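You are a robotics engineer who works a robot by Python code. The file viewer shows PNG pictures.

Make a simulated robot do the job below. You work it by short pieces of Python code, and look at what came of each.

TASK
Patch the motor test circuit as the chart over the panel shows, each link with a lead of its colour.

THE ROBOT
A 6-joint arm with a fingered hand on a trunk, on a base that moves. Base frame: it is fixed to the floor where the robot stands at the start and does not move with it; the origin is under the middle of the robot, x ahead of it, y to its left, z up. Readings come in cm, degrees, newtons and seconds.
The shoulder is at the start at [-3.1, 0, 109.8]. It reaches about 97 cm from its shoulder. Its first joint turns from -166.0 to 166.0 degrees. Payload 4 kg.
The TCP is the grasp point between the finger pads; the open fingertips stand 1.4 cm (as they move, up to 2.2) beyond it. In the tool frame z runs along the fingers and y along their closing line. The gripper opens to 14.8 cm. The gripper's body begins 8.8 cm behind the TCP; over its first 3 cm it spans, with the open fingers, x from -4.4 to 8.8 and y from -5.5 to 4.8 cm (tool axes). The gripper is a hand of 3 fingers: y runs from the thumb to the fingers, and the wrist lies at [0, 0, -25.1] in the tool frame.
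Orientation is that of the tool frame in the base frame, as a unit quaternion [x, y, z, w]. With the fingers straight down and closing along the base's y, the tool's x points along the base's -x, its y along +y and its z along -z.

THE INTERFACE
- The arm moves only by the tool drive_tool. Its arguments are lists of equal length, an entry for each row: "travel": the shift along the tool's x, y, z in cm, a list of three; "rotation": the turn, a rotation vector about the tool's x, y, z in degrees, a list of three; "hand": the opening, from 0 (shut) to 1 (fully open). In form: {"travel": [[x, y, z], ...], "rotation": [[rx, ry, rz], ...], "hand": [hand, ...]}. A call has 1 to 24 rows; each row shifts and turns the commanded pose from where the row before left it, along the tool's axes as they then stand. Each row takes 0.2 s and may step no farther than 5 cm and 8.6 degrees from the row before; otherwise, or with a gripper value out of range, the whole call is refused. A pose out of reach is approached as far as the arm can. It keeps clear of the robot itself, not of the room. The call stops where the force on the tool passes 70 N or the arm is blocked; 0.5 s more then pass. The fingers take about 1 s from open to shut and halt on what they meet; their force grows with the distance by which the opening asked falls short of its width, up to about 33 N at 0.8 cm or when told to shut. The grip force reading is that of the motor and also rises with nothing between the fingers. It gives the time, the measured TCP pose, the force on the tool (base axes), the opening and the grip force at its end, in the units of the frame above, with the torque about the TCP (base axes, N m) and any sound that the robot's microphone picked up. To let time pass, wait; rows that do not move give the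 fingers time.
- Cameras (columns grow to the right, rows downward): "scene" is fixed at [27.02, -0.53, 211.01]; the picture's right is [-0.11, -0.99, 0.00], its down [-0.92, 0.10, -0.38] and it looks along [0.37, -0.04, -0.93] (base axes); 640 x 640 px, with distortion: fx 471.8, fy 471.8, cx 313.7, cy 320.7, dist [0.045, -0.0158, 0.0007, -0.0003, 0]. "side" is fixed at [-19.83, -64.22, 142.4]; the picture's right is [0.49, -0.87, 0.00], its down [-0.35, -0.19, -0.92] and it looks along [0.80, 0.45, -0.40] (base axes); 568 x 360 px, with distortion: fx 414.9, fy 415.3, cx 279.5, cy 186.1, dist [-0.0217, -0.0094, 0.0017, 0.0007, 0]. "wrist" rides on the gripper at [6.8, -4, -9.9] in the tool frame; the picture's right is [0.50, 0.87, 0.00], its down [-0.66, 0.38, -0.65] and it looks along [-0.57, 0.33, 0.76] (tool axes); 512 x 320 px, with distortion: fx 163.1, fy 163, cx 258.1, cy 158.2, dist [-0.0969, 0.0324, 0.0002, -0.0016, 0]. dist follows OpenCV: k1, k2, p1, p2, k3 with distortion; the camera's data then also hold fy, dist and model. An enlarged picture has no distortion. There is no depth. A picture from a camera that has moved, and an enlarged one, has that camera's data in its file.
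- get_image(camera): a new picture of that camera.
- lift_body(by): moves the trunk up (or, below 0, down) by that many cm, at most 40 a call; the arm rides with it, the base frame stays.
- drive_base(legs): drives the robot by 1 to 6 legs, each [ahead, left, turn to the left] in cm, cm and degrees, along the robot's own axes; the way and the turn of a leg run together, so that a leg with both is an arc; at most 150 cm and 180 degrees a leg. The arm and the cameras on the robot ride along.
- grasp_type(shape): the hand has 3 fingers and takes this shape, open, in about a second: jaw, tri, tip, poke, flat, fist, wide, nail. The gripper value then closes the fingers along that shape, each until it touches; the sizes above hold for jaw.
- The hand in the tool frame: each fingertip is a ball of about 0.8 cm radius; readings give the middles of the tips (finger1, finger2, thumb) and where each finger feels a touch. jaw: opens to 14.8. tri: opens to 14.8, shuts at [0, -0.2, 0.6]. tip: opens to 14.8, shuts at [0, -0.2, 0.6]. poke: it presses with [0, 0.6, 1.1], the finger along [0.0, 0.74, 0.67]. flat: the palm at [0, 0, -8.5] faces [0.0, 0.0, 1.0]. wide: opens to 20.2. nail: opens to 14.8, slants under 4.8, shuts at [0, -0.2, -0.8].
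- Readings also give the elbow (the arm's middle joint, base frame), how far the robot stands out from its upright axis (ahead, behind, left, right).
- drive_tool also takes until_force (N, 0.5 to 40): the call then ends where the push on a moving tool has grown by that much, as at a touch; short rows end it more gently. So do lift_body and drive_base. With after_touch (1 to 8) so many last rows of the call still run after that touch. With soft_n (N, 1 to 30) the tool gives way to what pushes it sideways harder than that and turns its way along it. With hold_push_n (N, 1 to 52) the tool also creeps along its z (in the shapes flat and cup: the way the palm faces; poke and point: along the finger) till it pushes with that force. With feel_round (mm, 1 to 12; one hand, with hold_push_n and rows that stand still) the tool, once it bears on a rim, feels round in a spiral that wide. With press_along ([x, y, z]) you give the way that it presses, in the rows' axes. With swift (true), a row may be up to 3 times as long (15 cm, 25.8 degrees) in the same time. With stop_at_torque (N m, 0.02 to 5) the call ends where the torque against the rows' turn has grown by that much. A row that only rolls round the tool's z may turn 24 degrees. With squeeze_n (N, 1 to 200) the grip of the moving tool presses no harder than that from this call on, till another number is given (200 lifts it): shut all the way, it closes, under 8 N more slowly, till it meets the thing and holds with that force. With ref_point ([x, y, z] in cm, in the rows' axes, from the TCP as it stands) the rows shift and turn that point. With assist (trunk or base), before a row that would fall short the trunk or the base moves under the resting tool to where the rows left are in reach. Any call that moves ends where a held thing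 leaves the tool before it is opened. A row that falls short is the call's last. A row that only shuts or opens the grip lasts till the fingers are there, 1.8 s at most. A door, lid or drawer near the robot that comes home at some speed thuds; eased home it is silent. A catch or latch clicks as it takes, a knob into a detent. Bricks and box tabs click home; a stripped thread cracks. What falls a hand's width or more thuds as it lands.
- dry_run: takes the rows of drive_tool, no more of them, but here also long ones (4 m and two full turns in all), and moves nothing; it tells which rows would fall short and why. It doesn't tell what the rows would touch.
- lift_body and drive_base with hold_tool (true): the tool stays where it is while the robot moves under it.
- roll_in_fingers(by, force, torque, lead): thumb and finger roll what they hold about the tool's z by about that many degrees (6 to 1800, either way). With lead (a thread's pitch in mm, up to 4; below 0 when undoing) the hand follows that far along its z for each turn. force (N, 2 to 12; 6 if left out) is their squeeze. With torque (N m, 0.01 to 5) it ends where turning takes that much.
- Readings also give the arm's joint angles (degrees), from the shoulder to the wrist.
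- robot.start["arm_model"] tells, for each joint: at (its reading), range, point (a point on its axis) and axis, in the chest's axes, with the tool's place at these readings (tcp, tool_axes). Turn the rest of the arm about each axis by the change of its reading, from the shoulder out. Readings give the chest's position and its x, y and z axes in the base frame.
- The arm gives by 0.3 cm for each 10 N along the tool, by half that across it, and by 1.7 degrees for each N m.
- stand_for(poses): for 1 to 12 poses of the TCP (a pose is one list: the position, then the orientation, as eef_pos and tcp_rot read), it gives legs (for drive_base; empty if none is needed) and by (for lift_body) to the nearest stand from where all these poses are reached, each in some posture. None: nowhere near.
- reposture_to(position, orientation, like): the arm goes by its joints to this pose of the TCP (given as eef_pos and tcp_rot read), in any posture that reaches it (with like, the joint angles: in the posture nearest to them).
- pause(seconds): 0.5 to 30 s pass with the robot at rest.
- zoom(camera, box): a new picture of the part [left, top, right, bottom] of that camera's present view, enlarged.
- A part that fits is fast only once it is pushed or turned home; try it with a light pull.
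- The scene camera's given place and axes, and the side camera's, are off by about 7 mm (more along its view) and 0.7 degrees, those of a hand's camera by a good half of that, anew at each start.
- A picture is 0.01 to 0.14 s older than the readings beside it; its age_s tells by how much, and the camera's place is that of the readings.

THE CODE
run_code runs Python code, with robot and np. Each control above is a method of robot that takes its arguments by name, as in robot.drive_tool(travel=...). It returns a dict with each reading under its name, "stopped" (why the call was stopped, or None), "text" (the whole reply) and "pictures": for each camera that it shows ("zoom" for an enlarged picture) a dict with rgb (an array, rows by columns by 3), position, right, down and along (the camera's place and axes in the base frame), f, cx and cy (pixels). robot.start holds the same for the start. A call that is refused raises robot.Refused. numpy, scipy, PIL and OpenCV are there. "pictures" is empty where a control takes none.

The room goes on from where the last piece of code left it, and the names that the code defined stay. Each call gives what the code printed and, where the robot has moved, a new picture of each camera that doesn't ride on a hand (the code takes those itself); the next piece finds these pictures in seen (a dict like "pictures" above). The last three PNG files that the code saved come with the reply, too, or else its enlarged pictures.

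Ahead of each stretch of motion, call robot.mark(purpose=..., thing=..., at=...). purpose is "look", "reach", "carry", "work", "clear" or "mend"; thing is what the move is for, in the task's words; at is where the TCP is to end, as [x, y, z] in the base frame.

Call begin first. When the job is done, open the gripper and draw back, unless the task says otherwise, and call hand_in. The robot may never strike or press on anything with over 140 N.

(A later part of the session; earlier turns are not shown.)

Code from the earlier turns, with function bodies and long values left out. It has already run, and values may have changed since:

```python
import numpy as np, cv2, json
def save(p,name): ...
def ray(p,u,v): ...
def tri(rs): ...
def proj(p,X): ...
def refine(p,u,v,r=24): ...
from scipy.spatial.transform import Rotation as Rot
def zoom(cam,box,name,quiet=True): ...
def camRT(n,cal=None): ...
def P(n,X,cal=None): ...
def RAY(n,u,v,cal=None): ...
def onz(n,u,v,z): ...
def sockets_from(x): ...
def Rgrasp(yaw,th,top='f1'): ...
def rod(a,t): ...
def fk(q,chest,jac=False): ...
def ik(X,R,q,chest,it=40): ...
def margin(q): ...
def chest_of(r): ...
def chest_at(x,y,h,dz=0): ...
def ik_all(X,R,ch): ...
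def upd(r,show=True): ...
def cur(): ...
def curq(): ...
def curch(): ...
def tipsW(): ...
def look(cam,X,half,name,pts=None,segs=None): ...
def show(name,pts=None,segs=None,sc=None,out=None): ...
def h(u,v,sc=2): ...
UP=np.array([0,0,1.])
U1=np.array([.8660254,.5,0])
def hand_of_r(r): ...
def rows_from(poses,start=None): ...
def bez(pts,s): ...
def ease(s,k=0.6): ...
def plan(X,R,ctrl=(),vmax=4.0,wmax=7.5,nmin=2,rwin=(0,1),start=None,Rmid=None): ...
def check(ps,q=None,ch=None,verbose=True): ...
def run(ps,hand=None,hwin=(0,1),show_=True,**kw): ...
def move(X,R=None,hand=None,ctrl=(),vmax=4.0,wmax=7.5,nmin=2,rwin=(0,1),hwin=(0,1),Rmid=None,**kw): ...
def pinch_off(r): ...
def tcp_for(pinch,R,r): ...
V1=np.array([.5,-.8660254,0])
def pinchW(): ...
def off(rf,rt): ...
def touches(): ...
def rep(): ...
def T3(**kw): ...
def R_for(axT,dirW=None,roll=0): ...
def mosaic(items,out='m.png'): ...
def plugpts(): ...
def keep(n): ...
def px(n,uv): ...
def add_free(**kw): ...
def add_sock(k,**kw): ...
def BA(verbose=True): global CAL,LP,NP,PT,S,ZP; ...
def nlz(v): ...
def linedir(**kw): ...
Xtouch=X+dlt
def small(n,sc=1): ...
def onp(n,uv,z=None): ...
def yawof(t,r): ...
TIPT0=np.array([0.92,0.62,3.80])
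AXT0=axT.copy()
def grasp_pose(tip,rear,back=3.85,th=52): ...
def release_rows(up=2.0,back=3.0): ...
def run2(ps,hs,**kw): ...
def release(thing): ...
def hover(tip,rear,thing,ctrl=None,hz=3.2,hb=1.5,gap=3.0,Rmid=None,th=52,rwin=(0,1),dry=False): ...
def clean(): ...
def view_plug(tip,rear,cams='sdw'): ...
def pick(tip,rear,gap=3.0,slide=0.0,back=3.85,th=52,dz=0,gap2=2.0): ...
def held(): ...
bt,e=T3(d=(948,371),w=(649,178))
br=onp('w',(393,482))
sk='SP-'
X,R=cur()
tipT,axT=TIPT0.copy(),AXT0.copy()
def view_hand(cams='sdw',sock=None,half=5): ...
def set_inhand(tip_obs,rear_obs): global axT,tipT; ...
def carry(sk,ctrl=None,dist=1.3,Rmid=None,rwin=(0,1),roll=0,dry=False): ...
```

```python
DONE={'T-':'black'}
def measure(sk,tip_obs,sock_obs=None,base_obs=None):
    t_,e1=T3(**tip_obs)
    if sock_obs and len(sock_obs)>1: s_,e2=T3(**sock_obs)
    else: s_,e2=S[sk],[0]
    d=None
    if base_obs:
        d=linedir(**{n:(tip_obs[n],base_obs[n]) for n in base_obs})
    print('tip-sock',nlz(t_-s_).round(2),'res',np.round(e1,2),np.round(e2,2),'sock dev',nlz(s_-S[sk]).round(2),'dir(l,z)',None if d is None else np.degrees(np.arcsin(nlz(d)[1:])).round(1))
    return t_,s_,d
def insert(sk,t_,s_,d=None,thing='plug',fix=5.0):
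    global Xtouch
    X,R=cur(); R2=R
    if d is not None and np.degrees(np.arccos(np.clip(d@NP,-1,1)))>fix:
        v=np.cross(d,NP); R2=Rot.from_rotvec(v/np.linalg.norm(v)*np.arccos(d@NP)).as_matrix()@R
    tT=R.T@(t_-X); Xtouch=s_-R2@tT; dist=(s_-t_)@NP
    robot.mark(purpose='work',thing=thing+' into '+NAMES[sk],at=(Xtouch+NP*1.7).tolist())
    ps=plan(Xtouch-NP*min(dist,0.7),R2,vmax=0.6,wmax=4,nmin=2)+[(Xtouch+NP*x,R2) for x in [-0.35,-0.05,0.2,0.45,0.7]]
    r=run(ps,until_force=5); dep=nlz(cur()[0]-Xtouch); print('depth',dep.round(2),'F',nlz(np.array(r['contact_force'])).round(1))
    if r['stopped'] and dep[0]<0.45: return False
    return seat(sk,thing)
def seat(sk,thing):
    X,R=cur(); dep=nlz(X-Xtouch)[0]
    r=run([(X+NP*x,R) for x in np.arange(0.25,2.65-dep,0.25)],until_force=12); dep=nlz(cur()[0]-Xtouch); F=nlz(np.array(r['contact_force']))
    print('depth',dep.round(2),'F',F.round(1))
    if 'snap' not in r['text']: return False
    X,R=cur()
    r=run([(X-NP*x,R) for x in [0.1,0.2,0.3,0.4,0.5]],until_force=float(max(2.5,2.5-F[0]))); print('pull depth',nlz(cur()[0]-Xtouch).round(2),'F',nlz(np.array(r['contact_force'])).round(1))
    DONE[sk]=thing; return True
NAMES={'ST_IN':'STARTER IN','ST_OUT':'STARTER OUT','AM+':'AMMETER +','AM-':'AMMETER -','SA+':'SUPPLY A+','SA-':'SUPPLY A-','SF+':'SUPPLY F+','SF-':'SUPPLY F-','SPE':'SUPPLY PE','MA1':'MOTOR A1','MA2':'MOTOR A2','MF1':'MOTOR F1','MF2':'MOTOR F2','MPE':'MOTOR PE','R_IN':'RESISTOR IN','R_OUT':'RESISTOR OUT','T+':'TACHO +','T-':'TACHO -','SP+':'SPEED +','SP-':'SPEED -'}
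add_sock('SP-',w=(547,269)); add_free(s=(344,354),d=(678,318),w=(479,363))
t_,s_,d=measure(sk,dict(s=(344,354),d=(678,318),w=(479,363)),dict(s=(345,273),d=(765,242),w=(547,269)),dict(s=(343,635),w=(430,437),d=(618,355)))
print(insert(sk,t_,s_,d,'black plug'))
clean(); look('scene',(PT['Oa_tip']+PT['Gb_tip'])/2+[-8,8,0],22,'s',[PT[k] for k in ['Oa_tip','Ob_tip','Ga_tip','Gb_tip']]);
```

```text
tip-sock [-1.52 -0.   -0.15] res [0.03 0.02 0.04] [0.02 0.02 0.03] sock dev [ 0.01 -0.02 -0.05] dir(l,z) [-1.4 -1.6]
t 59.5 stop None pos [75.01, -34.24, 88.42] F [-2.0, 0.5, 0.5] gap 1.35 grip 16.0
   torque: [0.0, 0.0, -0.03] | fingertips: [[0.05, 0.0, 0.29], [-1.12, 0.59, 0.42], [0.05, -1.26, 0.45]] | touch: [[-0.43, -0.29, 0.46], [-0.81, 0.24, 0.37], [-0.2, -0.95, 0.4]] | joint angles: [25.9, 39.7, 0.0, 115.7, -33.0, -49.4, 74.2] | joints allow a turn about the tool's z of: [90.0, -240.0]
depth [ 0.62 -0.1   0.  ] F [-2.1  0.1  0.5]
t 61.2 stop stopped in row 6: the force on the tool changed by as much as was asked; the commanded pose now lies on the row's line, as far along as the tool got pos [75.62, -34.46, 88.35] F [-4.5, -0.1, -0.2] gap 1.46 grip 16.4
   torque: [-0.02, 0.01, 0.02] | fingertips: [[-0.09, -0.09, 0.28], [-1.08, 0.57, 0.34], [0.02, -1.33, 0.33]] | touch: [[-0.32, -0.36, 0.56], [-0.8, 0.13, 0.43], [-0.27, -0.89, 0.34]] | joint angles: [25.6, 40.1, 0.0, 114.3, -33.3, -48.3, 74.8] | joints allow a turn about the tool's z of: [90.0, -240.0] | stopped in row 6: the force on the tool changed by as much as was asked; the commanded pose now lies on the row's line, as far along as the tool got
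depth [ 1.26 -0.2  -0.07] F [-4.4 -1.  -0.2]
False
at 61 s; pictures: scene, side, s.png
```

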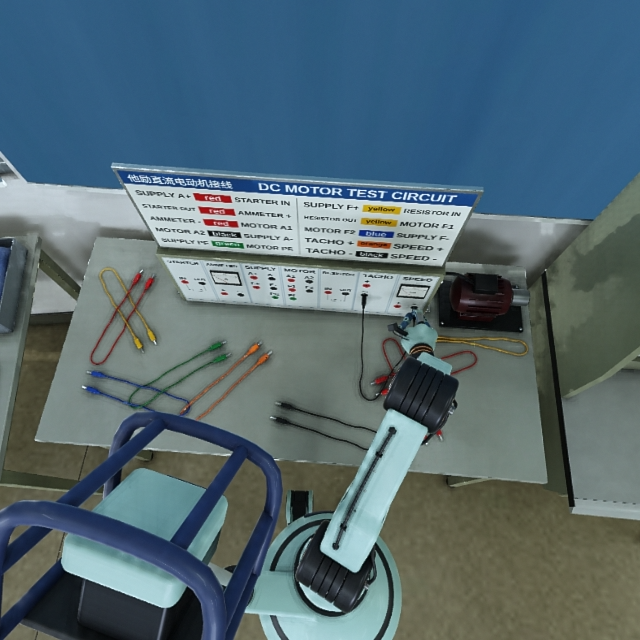

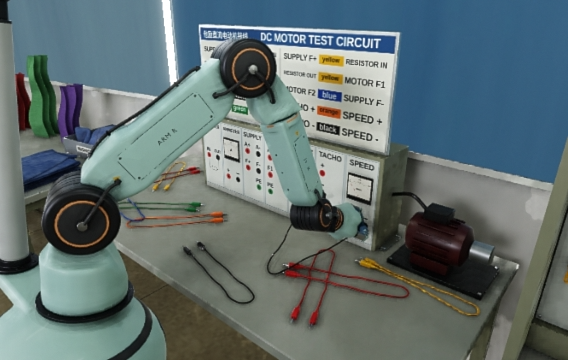

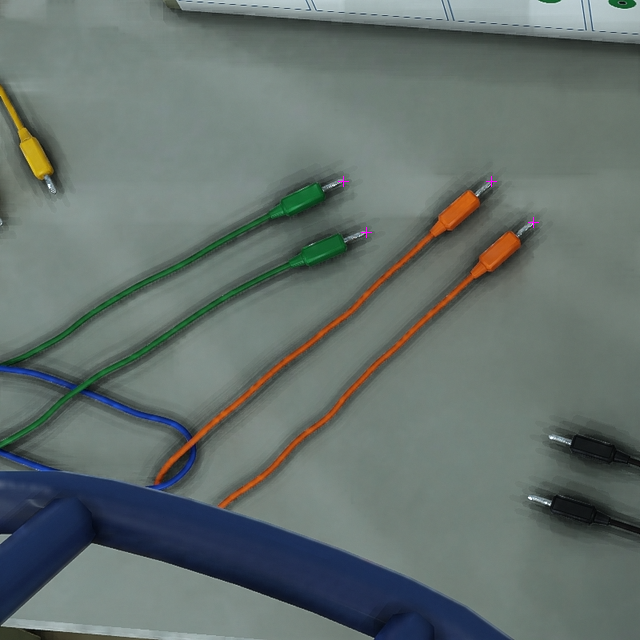

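```python
def seat(sk,thing,force=17,lat=0.8):
    X,R=cur(); dv=nlz(X-Xtouch); dep=dv[0]; cor=-(LP*dv[1]+UP*dv[2])*lat
    r=run([(X+NP*x+cor*min(1,(i+1)/2),R) for i,x in enumerate(np.arange(0.25,2.9-dep,0.25))],until_force=force); dep=nlz(cur()[0]-Xtouch); F=nlz(np.array(r['contact_force']))
    print('depth',dep.round(2),'F',F.round(1))
    if 'snap' not in r['text']: return False
    X,R=cur()
    r=run([(X-NP*x,R) for x in [0.1,0.2,0.3,0.4,0.5,0.6]],until_force=float(max(2.5,2.2-F[0]))); print('pull depth',nlz(cur()[0]-Xtouch).round(2),'F',nlz(np.array(r['contact_force'])).round(1))
    DONE[sk]=thing; return True
print(seat(sk,'black plug',force=15))
clean(); look('wrist',S[sk]-NP*1,4,'w');
```

```text
t 63.2 stop stopped in row 6: the held thing left the tool; the commanded pose is now the measured one pos [77.24, -34.41, 88.59] F [-3.8, -0.4, 3.0] gap 0.16 grip 0.1
   torque: [-0.02, -0.04, -0.07] | fingertips: [[0.35, 0.11, 0.49], [-0.63, 0.68, 0.47], [0.02, -1.22, 0.77]] | touch: [-, [-0.41, 0.64, 1.11], -] | joint angles: [24.6, 40.5, 0.0, 112.0, -32.8, -46.5, 75.6] | joints allow a turn about the tool's z of: [90.0, -240.0] | stopped in row 6: the held thing left the tool; the commanded pose is now the measured one
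depth [2.84 0.17 0.17] F [-3.6 -1.1  3. ]
False
at 63 s; pictures: scene, side, w.png
```

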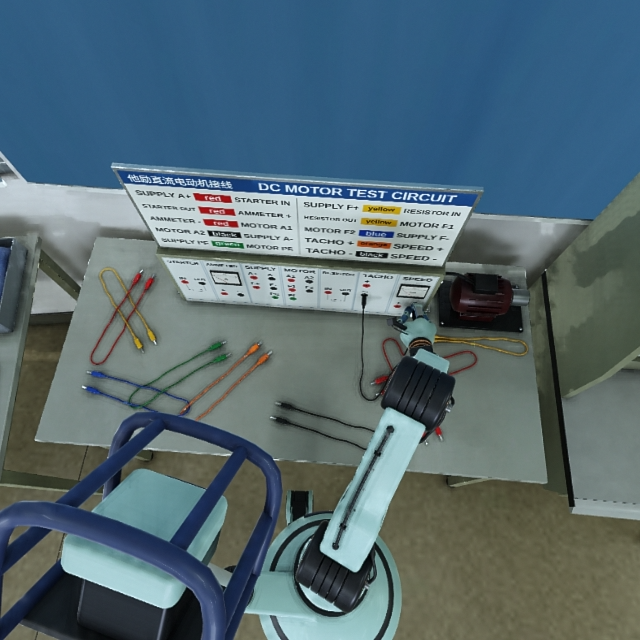

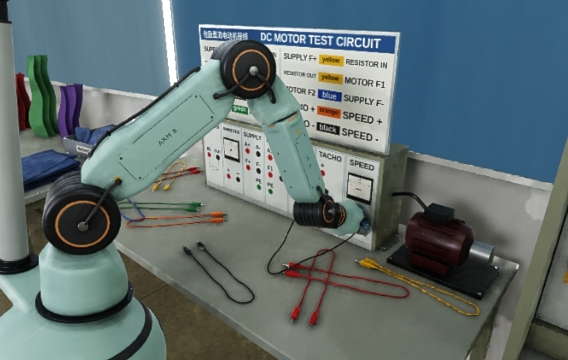

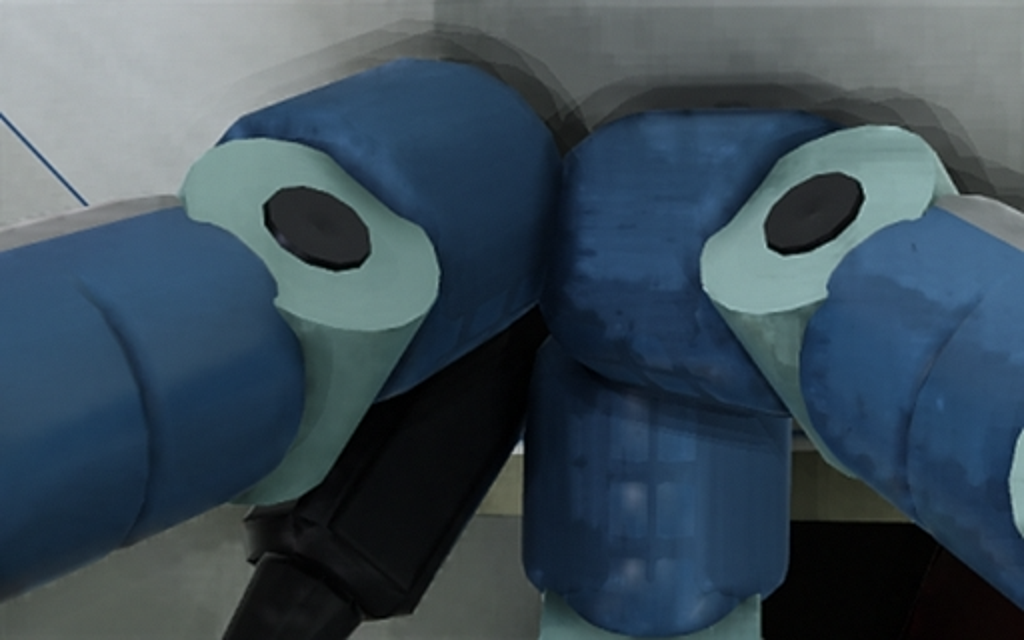

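```python
X,R=cur(); rep()
robot.mark(purpose='mend',thing='black plug in SPEED -: grip anew',at=(Xtouch+NP*0.9).tolist())
ps=[(X+UP*0.4-NP*0.3,R),(X+UP*0.6-NP*1.0,R),(X+UP*0.6-NP*1.7,R),(X+UP*0.4-NP*2.1,R),(X+UP*0.3-NP*2.1,R)]
r=run2(ps,[0.3/14.8,1.0/14.8,2.4/14.8,2.6/14.8,2.6/14.8],squeeze_n=200); rep()
clean(); pts=[S[sk],S[sk]-NP*4]
look('scene',S[sk]-NP*2,5,'s',pts); look('side',S[sk]-NP*2,5,'d',pts); look('wrist',S[sk]-NP*2,5,'w',pts);
```

```text
tipsW [[77.84, -34.45, 88.68], [77.38, -35.36, 88.18], [77.84, -33.44, 87.71]]
touchW [None, [78.04, -35.34, 88.03], None]
t 64.7 stop None pos [75.31, -33.99, 88.8] F [-0.5, -0.7, 0.1] gap 2.66 grip 0.2
   torque: [0.03, -0.05, -0.03] | fingertips: [[1.79, 1.0, 0.57], [-1.85, 1.1, 0.58], [0.08, -2.16, 0.57]] | joint angles: [25.6, 39.2, 0.0, 115.7, -33.0, -48.7, 74.5] | joints allow a turn about the tool's z of: [90.0, -240.0]
tipsW [[76.76, -34.25, 90.34], [74.97, -35.83, 87.59], [75.7, -32.11, 87.65]]
touchW [None, None, None]
at 65 s; pictures: scene, side, s.png, d.png, w.png
```

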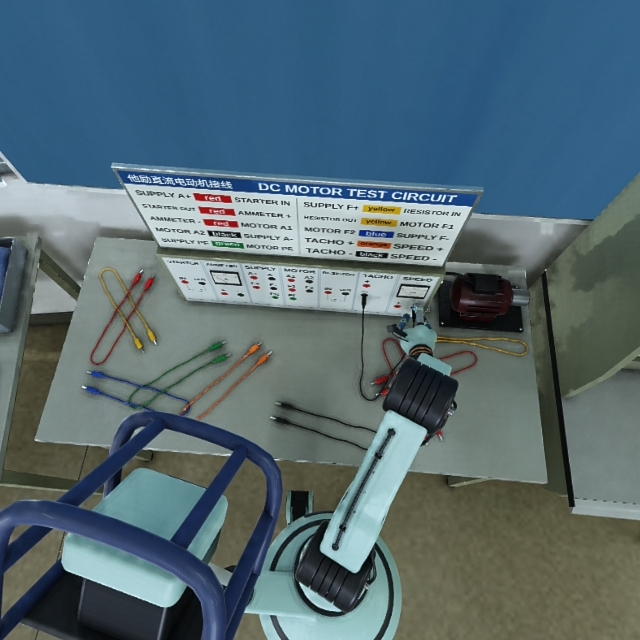

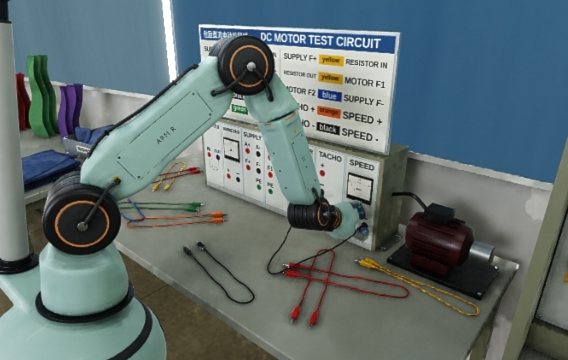

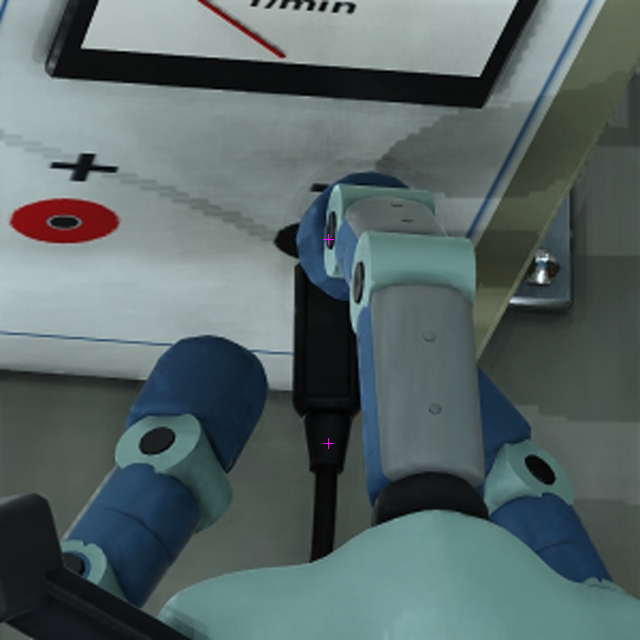

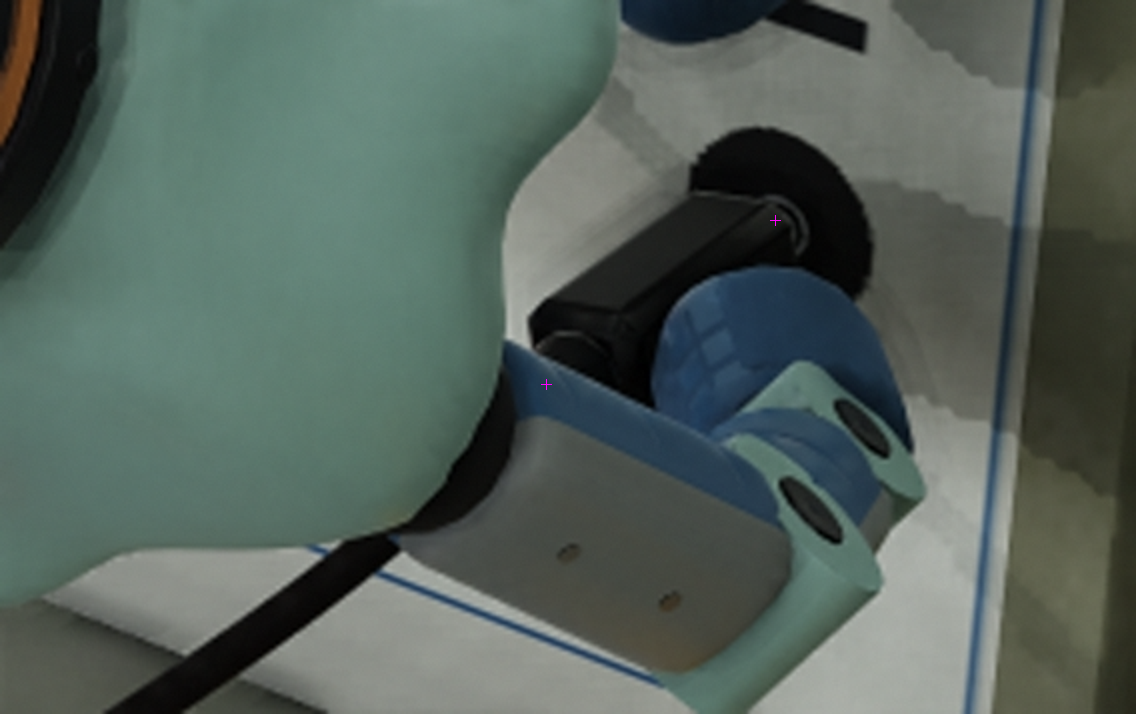

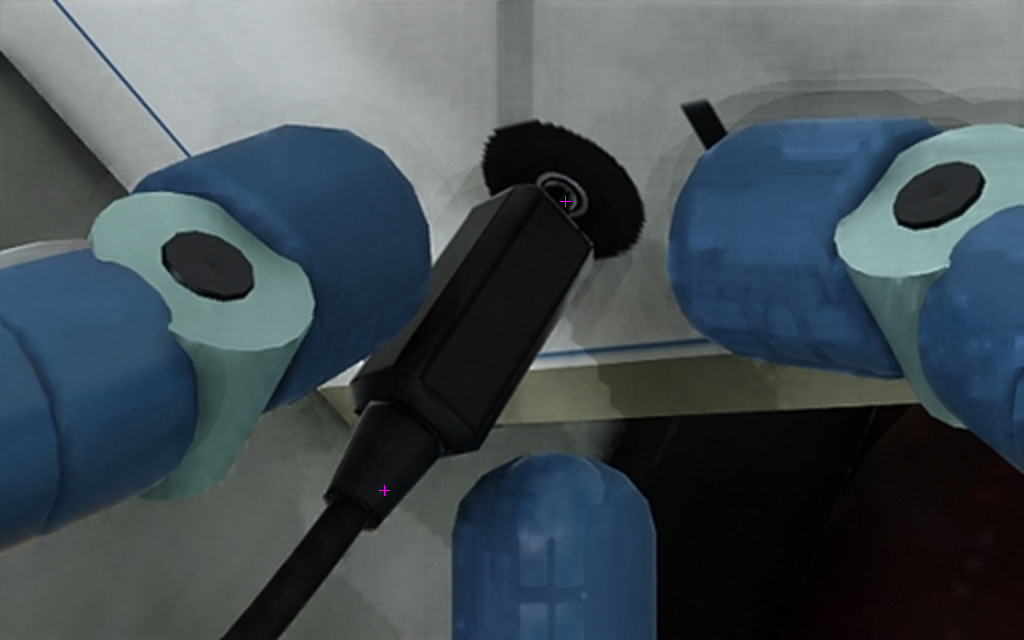

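```python
r_,e=T3(s=(326,466),w=(352,512)); print(nlz(r_-S[sk]).round(2),e)
X,R=cur(); pin=S[sk]-NP*2.85-UP*0.05; Xg=pin-R@off(1.3,1.3); print(nlz(Xg-X))
r=run2([((X+Xg)/2,R),(Xg,R),(Xg,R)],[2.6/14.8]*3)
X,R=cur(); r=run2([(X,R)]*4,[0]*4,squeeze_n=30); rep()
Xtouch=cur()[0]-NP*1.15
robot.mark(purpose='work',thing='black plug into SPEED -',at=(Xtouch+NP*1.7).tolist())
X,R=cur()
r=run([(X+NP*x,R) for x in np.arange(0.2,1.7,0.2)],until_force=20); rep(); print(nlz(cur()[0]-Xtouch),nlz(np.array(r['contact_force'])))
clean(); look('wrist',S[sk]-NP*1,4,'w');
```

```text
[-4.29 -0.   -0.28] [np.float64(0.033764422651303604), np.float64(0.033764422651314754)]
[ 0.11400349 -0.37938679 -1.01683032]
t 65.6 stop None pos [75.26, -34.5, 87.78] F [0.6, -0.2, 0.3] gap 2.55 grip 0.0
   torque: [0.0, 0.01, -0.01] | fingertips: [[1.79, 1.0, 0.57], [-1.79, 1.05, 0.62], [0.08, -2.16, 0.57]] | joint angles: [26.0, 40.7, 0.0, 114.8, -33.2, -49.4, 74.2] | joints allow a turn about the tool's z of: [90.0, -240.0]
t 67.3 stop None pos [75.25, -34.64, 87.86] F [0.1, 1.2, 3.3] gap 1.22 grip 24.1
   mean force: [0.38, 0.03, 0.54] | torque: [-0.02, -0.12, 0.01] | fingertips: [[0.2, 0.11, 0.36], [-0.91, 0.6, 0.39], [-0.03, -1.39, 0.43]] | touch: [[-0.13, 0.18, 1.13], [-0.74, 0.29, 0.47], [-0.22, -0.99, 0.4]] | joint angles: [26.0, 40.7, 0.0, 114.7, -33.1, -49.5, 74.1] | joints allow a turn about the tool's z of: [90.0, -240.0]
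tipsW [[75.67, -34.72, 87.89], [75.18, -35.62, 87.24], [75.52, -33.48, 87.03]]
touchW [[76.18, -35.04, 87.31], [75.31, -35.28, 87.2], [75.42, -33.91, 87.07]]
t 69.7 stop stopped in row 8: the force on the tool changed by as much as was asked; the commanded pose now lies on the row's line, as far along as the tool got pos [76.42, -34.6, 88.3] F [2.5, 3.6, 10.3] gap 1.16 grip 13.9
   torque: [0.05, -0.06, -0.06] | fingertips: [[-0.36, -0.17, -0.18], [0.3, 0.86, 0.08], [-0.02, -1.15, 0.29]] | joint angles: [25.4, 40.8, 0.0, 113.0, -33.2, -48.2, 74.9] | joints allow a turn about the tool's z of: [90.0, -240.0] | heard: snap | stopped in row 8: the force on the tool changed by as much as was asked; the commanded pose now lies on the row's line, as far along as the tool got
tipsW [[76.08, -34.57, 88.03], [76.69, -35.26, 88.87], [76.59, -33.63, 87.64]]
touchW [None, None, None]
[2.28982826 0.26700477 0.44      ] [ 1.75133841  4.01781206 10.3       ]
at 70 s; pictures: scene, side, w.png
```

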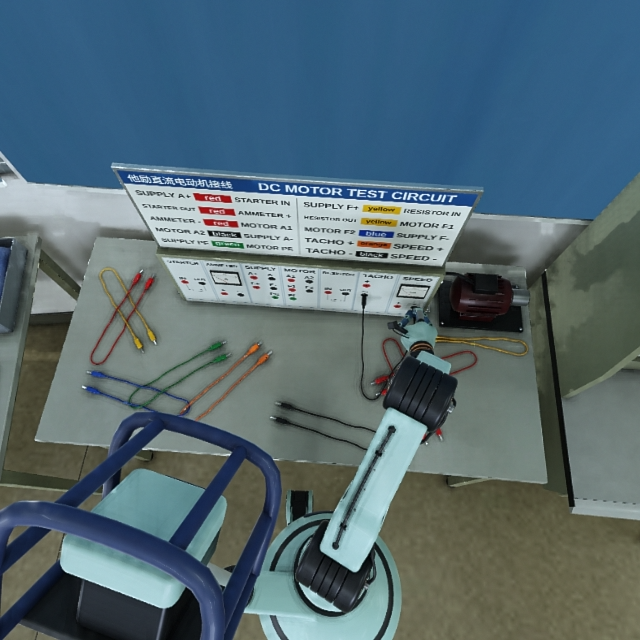

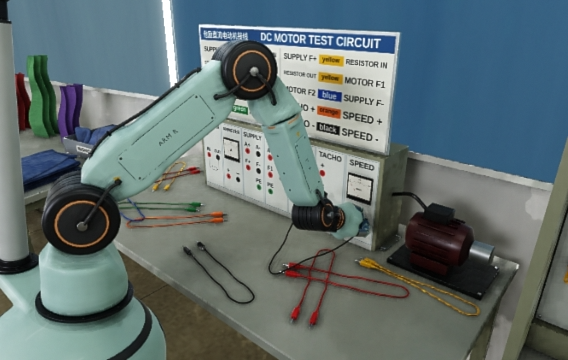

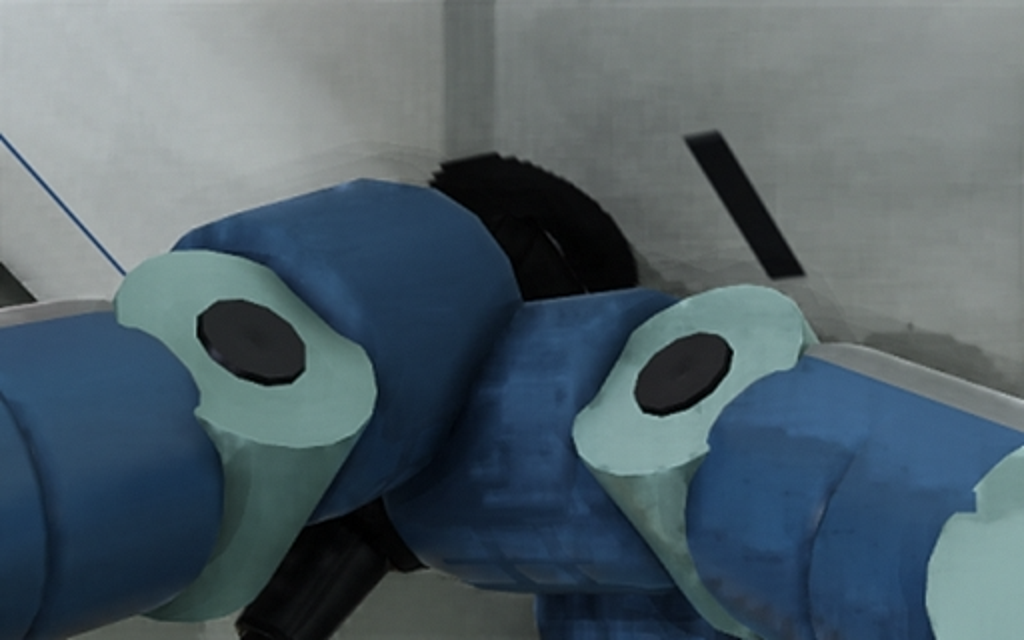

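```python
DONE['SP-']='black'
X,R=cur()
ps=[(X+UP*0.5-NP*0.2,R),(X+UP*1.0-NP*0.7,R),(X+UP*1.6-NP*1.6,R),(X+UP*2.6-NP*3.0,R),(X+UP*4-NP*4.5,R)]
robot.mark(purpose='clear',thing='black plug in SPEED -',at=ps[-1][0].tolist())
r=run2(ps,[1.2/14.8,2.2/14.8,2.6/14.8,2.8/14.8,3/14.8],squeeze_n=200)
clean(); pts=[S[sk],S[sk]-NP*4]
look('wrist',S[sk]-NP*2,6,'w',pts); look('scene',PT['Oa_tip']+[-3,1,0],9,'s',[PT['Oa_tip'],PT['Ob_tip']]);look('side',PT['Oa_tip']+[-3,1,0],9,'d',[PT['Oa_tip'],PT['Ob_tip']]);
```

```text
t 71.3 stop None pos [71.82, -33.68, 91.7] F [-0.5, 1.0, 0.8] gap 2.86 grip 0.1
   torque: [-0.01, 0.05, -0.01] | fingertips: [[2.01, 1.14, 0.61], [-2.12, 1.25, 0.64], [0.06, -2.34, 0.55]] | joint angles: [28.4, 33.2, 0.0, 122.5, -35.9, -50.1, 75.0] | joints allow a turn about the tool's z of: [90.0, -240.0]
at 71 s; pictures: scene, side, w.png, s.png, d.png
```

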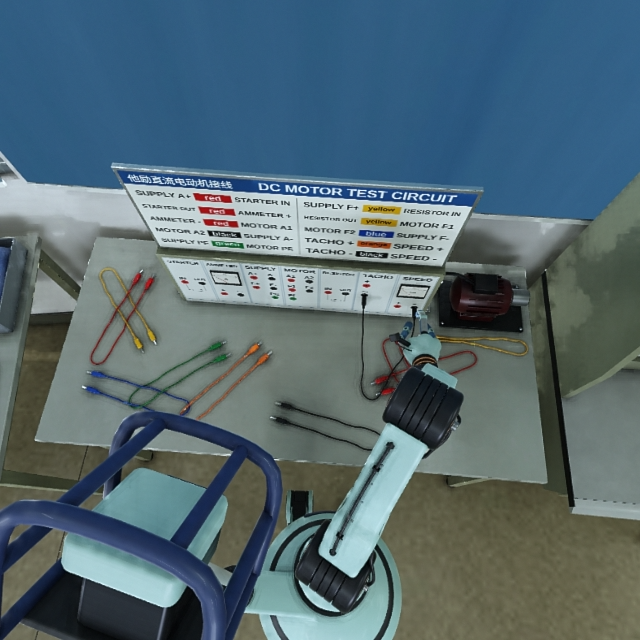

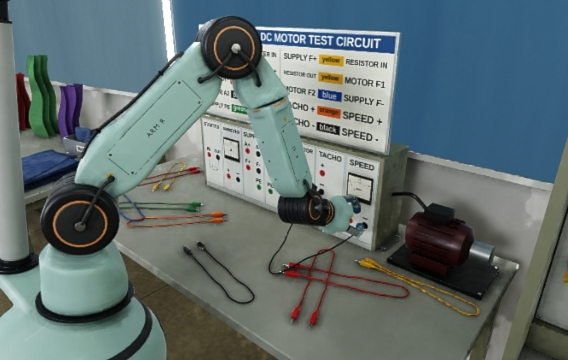

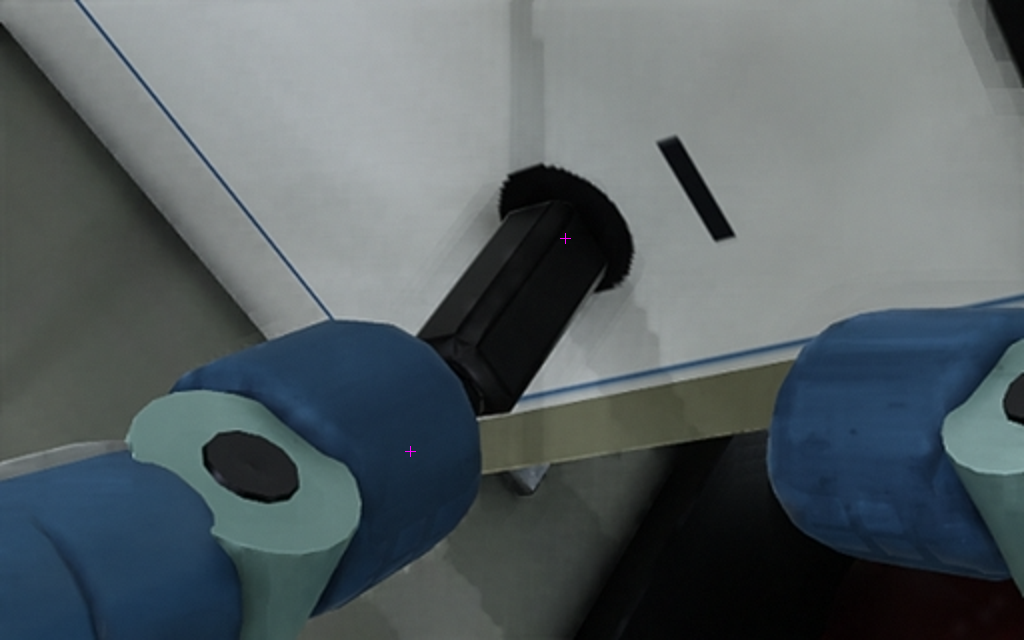

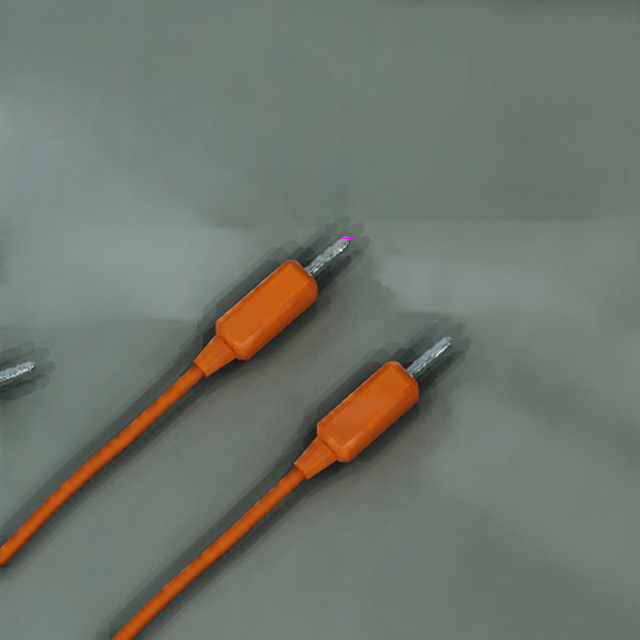

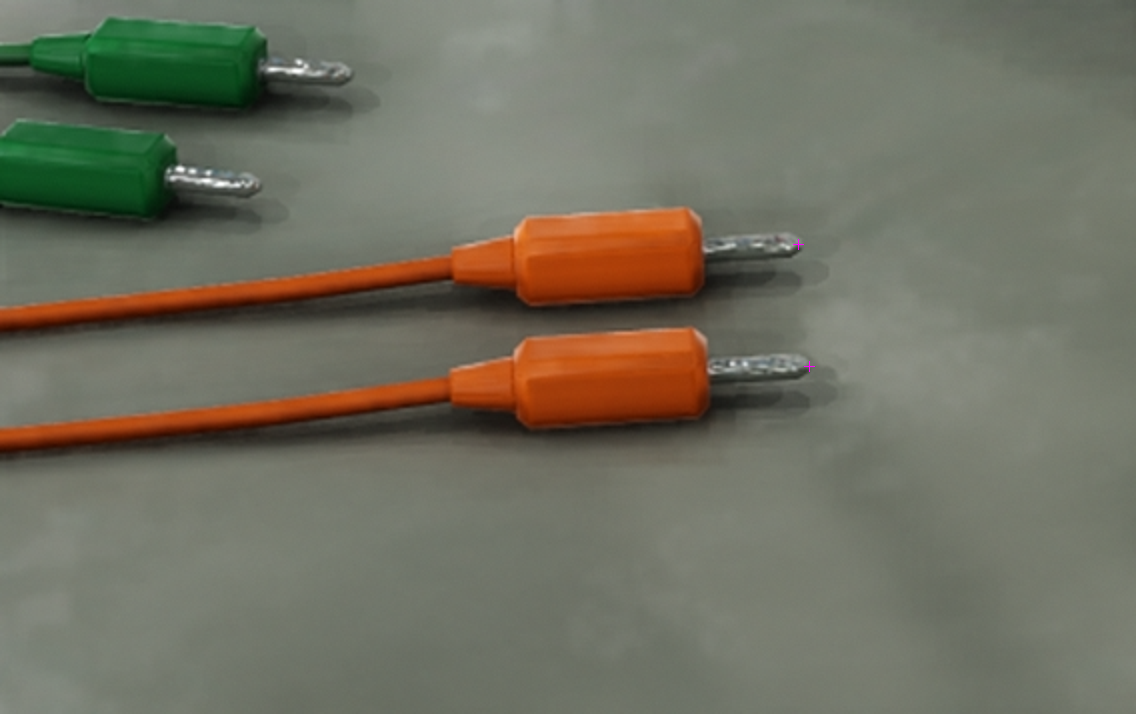

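```python
clean()
look('side',[60,36,80.3],13,'d'); 
look('side',[90,47,80.3],14,'d2'); 
look('side',[60,-31,80.3],13,'d3');
```

```text
at 71 s; pictures: d.png, d2.png, d3.png
```

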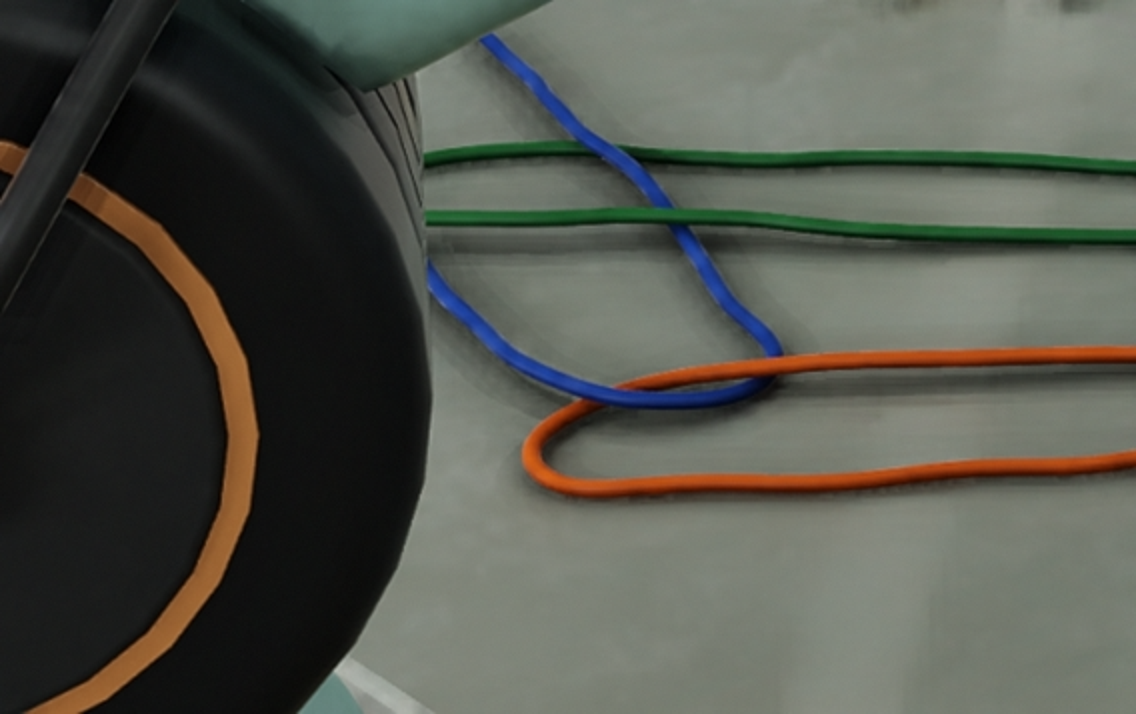

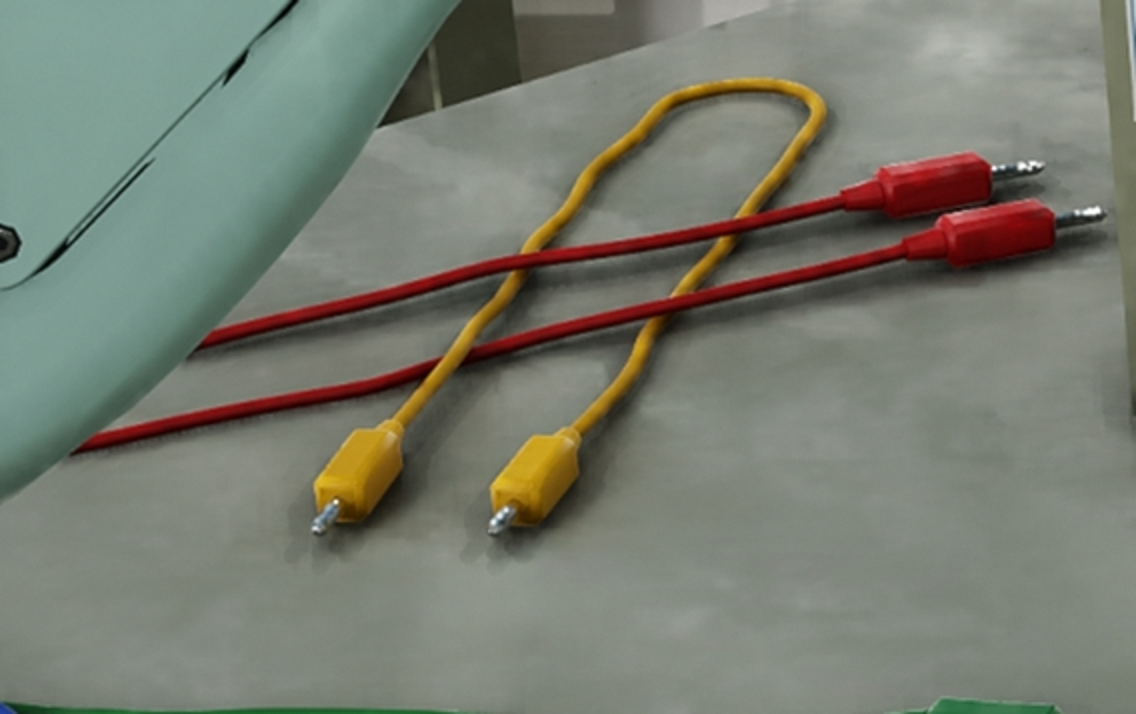

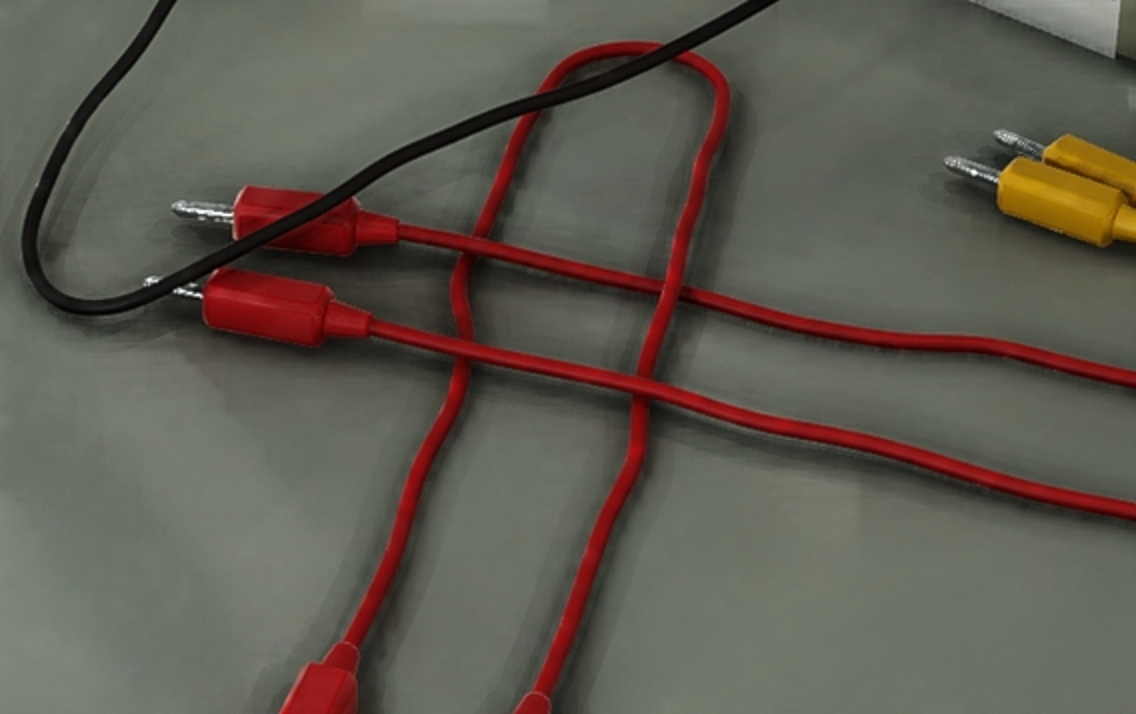

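```python
ot=onp('s',(348,239)); orr=onp('s',(199,369)); print(ot,orr,np.linalg.norm(ot-orr),yawof(ot,orr))
def dry(ps,hand=0.2):
    step=max(1,int(np.ceil(len(ps)/24))); pp=ps[::-1][::step][::-1]
    tr,ro=rows_from(pp); r=robot.dry_run(travel=tr,rotation=ro,hand=[hand]*len(tr)); print(r['text'])
X,R=cur(); Xg,Rg,a=grasp_pose(ot,orr)
ctrl=[X-NP*8+UP*14,Xg+UP*22-NP*4]
ps=hover(ot,orr,'',ctrl=ctrl,dry=True); dry(ps)
```

```text
[75.25875981  9.43035476 80.72509026] [71.8991164  13.83760632 80.72509026] 5.541756955120684 -52.6817630074639
plan: n 22 err 0.0 margin 5 maxstep 17 min|J6| 38 q [-48.  49.  96. 107. -63.  27.]
every row is in reach
fingertips at the last pose, as now bent (base frame): [[73.1, 12.1, 86.5], [70.2, 12.5, 83.8], [73.4, 15.0, 83.8]]
at 71 s; pictures: scene, side
```

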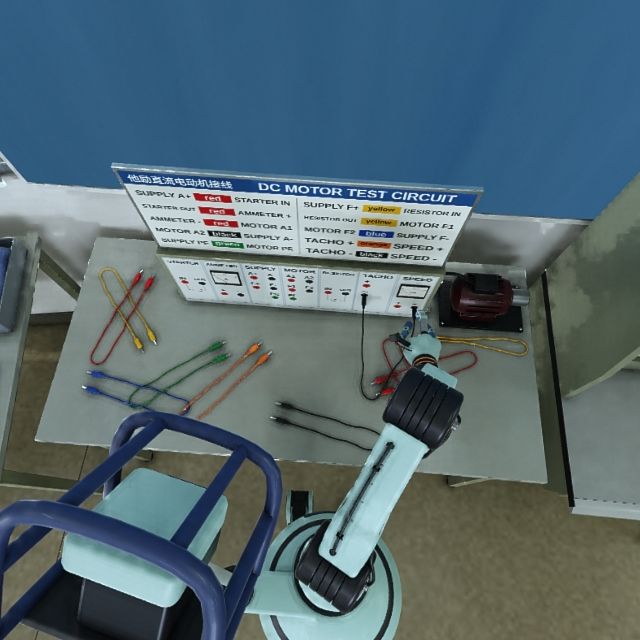

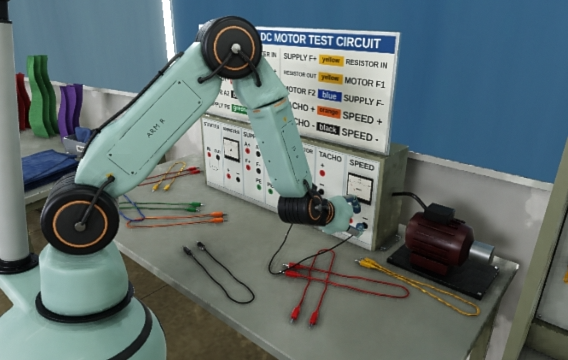

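```python
def pick(tip,rear,gap=3.0,back=3.85,th=52,dz=0,firm=17):
    Xg,Rg,a=grasp_pose(tip,rear,back,th); Xg=Xg+UP*dz; X,R=cur()
    A=Xg+UP*0.75
    ps=plan(A,Rg,ctrl=[A+UP*0.4*(X[2]-A[2])],vmax=1.3,wmax=5,nmin=3); hs=[gap/14.8]*len(ps)
    ps+=[(Xg+UP*0.55,Rg),(Xg+UP*0.45,Rg)]; hs+=[2.1/14.8]*2
    r=run2(ps,hs,squeeze_n=200)
    if r['stopped']: return False
    X,R=cur(); 
    ps=[(np.r_[Xg[:2],Xg[2]+z],Rg) for z in [0.35,0.22,0.1,0.0,-0.06,-0.08,-0.08]]
    r=run2(ps,[0]*7,squeeze_n=3); rep()
    X,R=cur(); r=run2([(X,R)]*3,[0]*3,squeeze_n=firm); rep()
    e=cur()[0]-Xg; print('err',np.round([e@a,e@np.cross(UP,a),e[2]],2))
    t=tipsW(); return bool(max(t[1][2],t[2][2])<81.2+dz+(tip[2]-ZP) and np.linalg.norm(t[1]-t[2])>1.9)
def lift(sk,thing,hz=3.4):
    robot.mark(purpose='carry',thing=thing+' to '+NAMES[sk],at=(S[sk]-NP*2.2+UP).tolist())
    X,R=cur(); r=run2([(X+UP*hz*d,R) for d in [0.12,0.3,0.56,0.82,1]],[0]*5); rep(); return r
hover(ot,orr,'orange lead, first plug',ctrl=ctrl)
ok=pick(ot,orr); print(ok)
sk='T+'; tipT,axT=np.array([0.75,0.5,4.0]),np.array([0.43,0.25,0.867])
if ok: lift(sk,'orange lead, first plug')
clean(); view_hand()
```

```text
plan: n 22 err 0.0 margin 5 maxstep 17 min|J6| 38 q [-48.  49.  96. 107. -63.  27.]
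t 76.1 stop None pos [71.95, 13.65, 84.92] F [-0.5, -0.4, -1.0] gap 2.86 grip 0.0
   torque: [0.0, 0.0, 0.03] | fingertips: [[2.01, 1.14, 0.61], [-2.12, 1.25, 0.64], [0.06, -2.34, 0.55]] | joint angles: [-48.4, 48.5, 0.0, 96.3, 106.6, -63.1, 26.5] | joints allow a turn about the tool's z of: [140.0, -200.0]
t 77.5 stop None pos [72.99, 12.49, 82.29] F [0.7, -0.3, -0.5] gap 2.15 grip 0.1
   torque: [0.0, -0.01, -0.02] | fingertips: [[1.6, 0.83, 0.61], [-1.58, 0.93, 0.57], [-0.01, -1.88, 0.52]] | joint angles: [-46.4, 51.5, 0.0, 95.1, 104.2, -61.1, 28.4] | joints allow a turn about the tool's z of: [140.0, -200.0]
t 79.0 stop None pos [72.93, 12.45, 81.66] F [1.1, 0.0, 3.8] gap 1.06 grip 3.2
   torque: [-0.02, -0.05, -0.01] | fingertips: [[0.5, 0.25, 0.39], [-1.24, 0.79, 0.6], [0.03, -1.26, 0.41]] | touch: [[0.23, 0.15, 1.13], [-0.86, 0.36, 0.58], [-0.38, -1.02, 0.86]] | joint angles: [-46.5, 52.5, 0.0, 94.5, 103.9, -61.5, 28.7] | joints allow a turn about the tool's z of: [140.0, -200.0]
tipsW [[73.35, 11.95, 81.86], [71.93, 11.61, 80.76], [73.78, 13.16, 80.93]]
touchW [[73.56, 11.6, 81.19], [72.41, 11.91, 80.86], [73.58, 12.74, 80.47]]
t 79.7 stop None pos [72.93, 12.43, 81.69] F [0.9, -0.9, 6.1] gap 0.93 grip 17.1
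   mean force: [0.78, -0.58, 5.32] | torque: [-0.11, -0.12, -0.02] | fingertips: [[0.54, 0.26, 0.46], [-1.01, 0.79, 0.47], [0.0, -1.11, 0.5]] | touch: [[0.26, 0.22, 1.31], [-0.77, 0.41, 0.54], [-0.25, -0.67, 0.54]] | joint angles: [-46.5, 52.5, 0.0, 94.5, 103.8, -61.7, 28.8] | joints allow a turn about the tool's z of: [140.0, -200.0]
tipsW [[73.41, 11.88, 81.88], [72.03, 11.65, 81.03], [73.73, 12.96, 80.94]]
touchW [[73.63, 11.4, 81.16], [72.43, 11.87, 81.0], [73.35, 12.63, 80.92]]
err [ 0.04 -0.03  0.01]
True
t 81.1 stop None pos [72.98, 12.36, 84.93] F [0.5, -0.6, 0.2] gap 0.88 grip 11.6
   torque: [-0.02, 0.03, -0.01] | fingertips: [[0.21, 0.1, 0.27], [-1.05, 0.8, 0.51], [0.0, -1.11, 0.5]] | touch: [[-0.15, -0.05, 0.89], [-0.82, 0.35, 0.51], [-0.22, -0.7, 0.53]] | joint angles: [-46.8, 48.3, 0.0, 96.2, 105.5, -62.2, 26.0] | joints allow a turn about the tool's z of: [140.0, -190.0]
tipsW [[73.21, 12.09, 84.95], [72.06, 11.55, 84.22], [73.78, 12.9, 84.18]]
touchW [[73.32, 11.86, 84.26], [72.46, 11.87, 84.2], [73.43, 12.59, 84.18]]
at 81 s; pictures: scene, side, s.png, d.png, w.png
```

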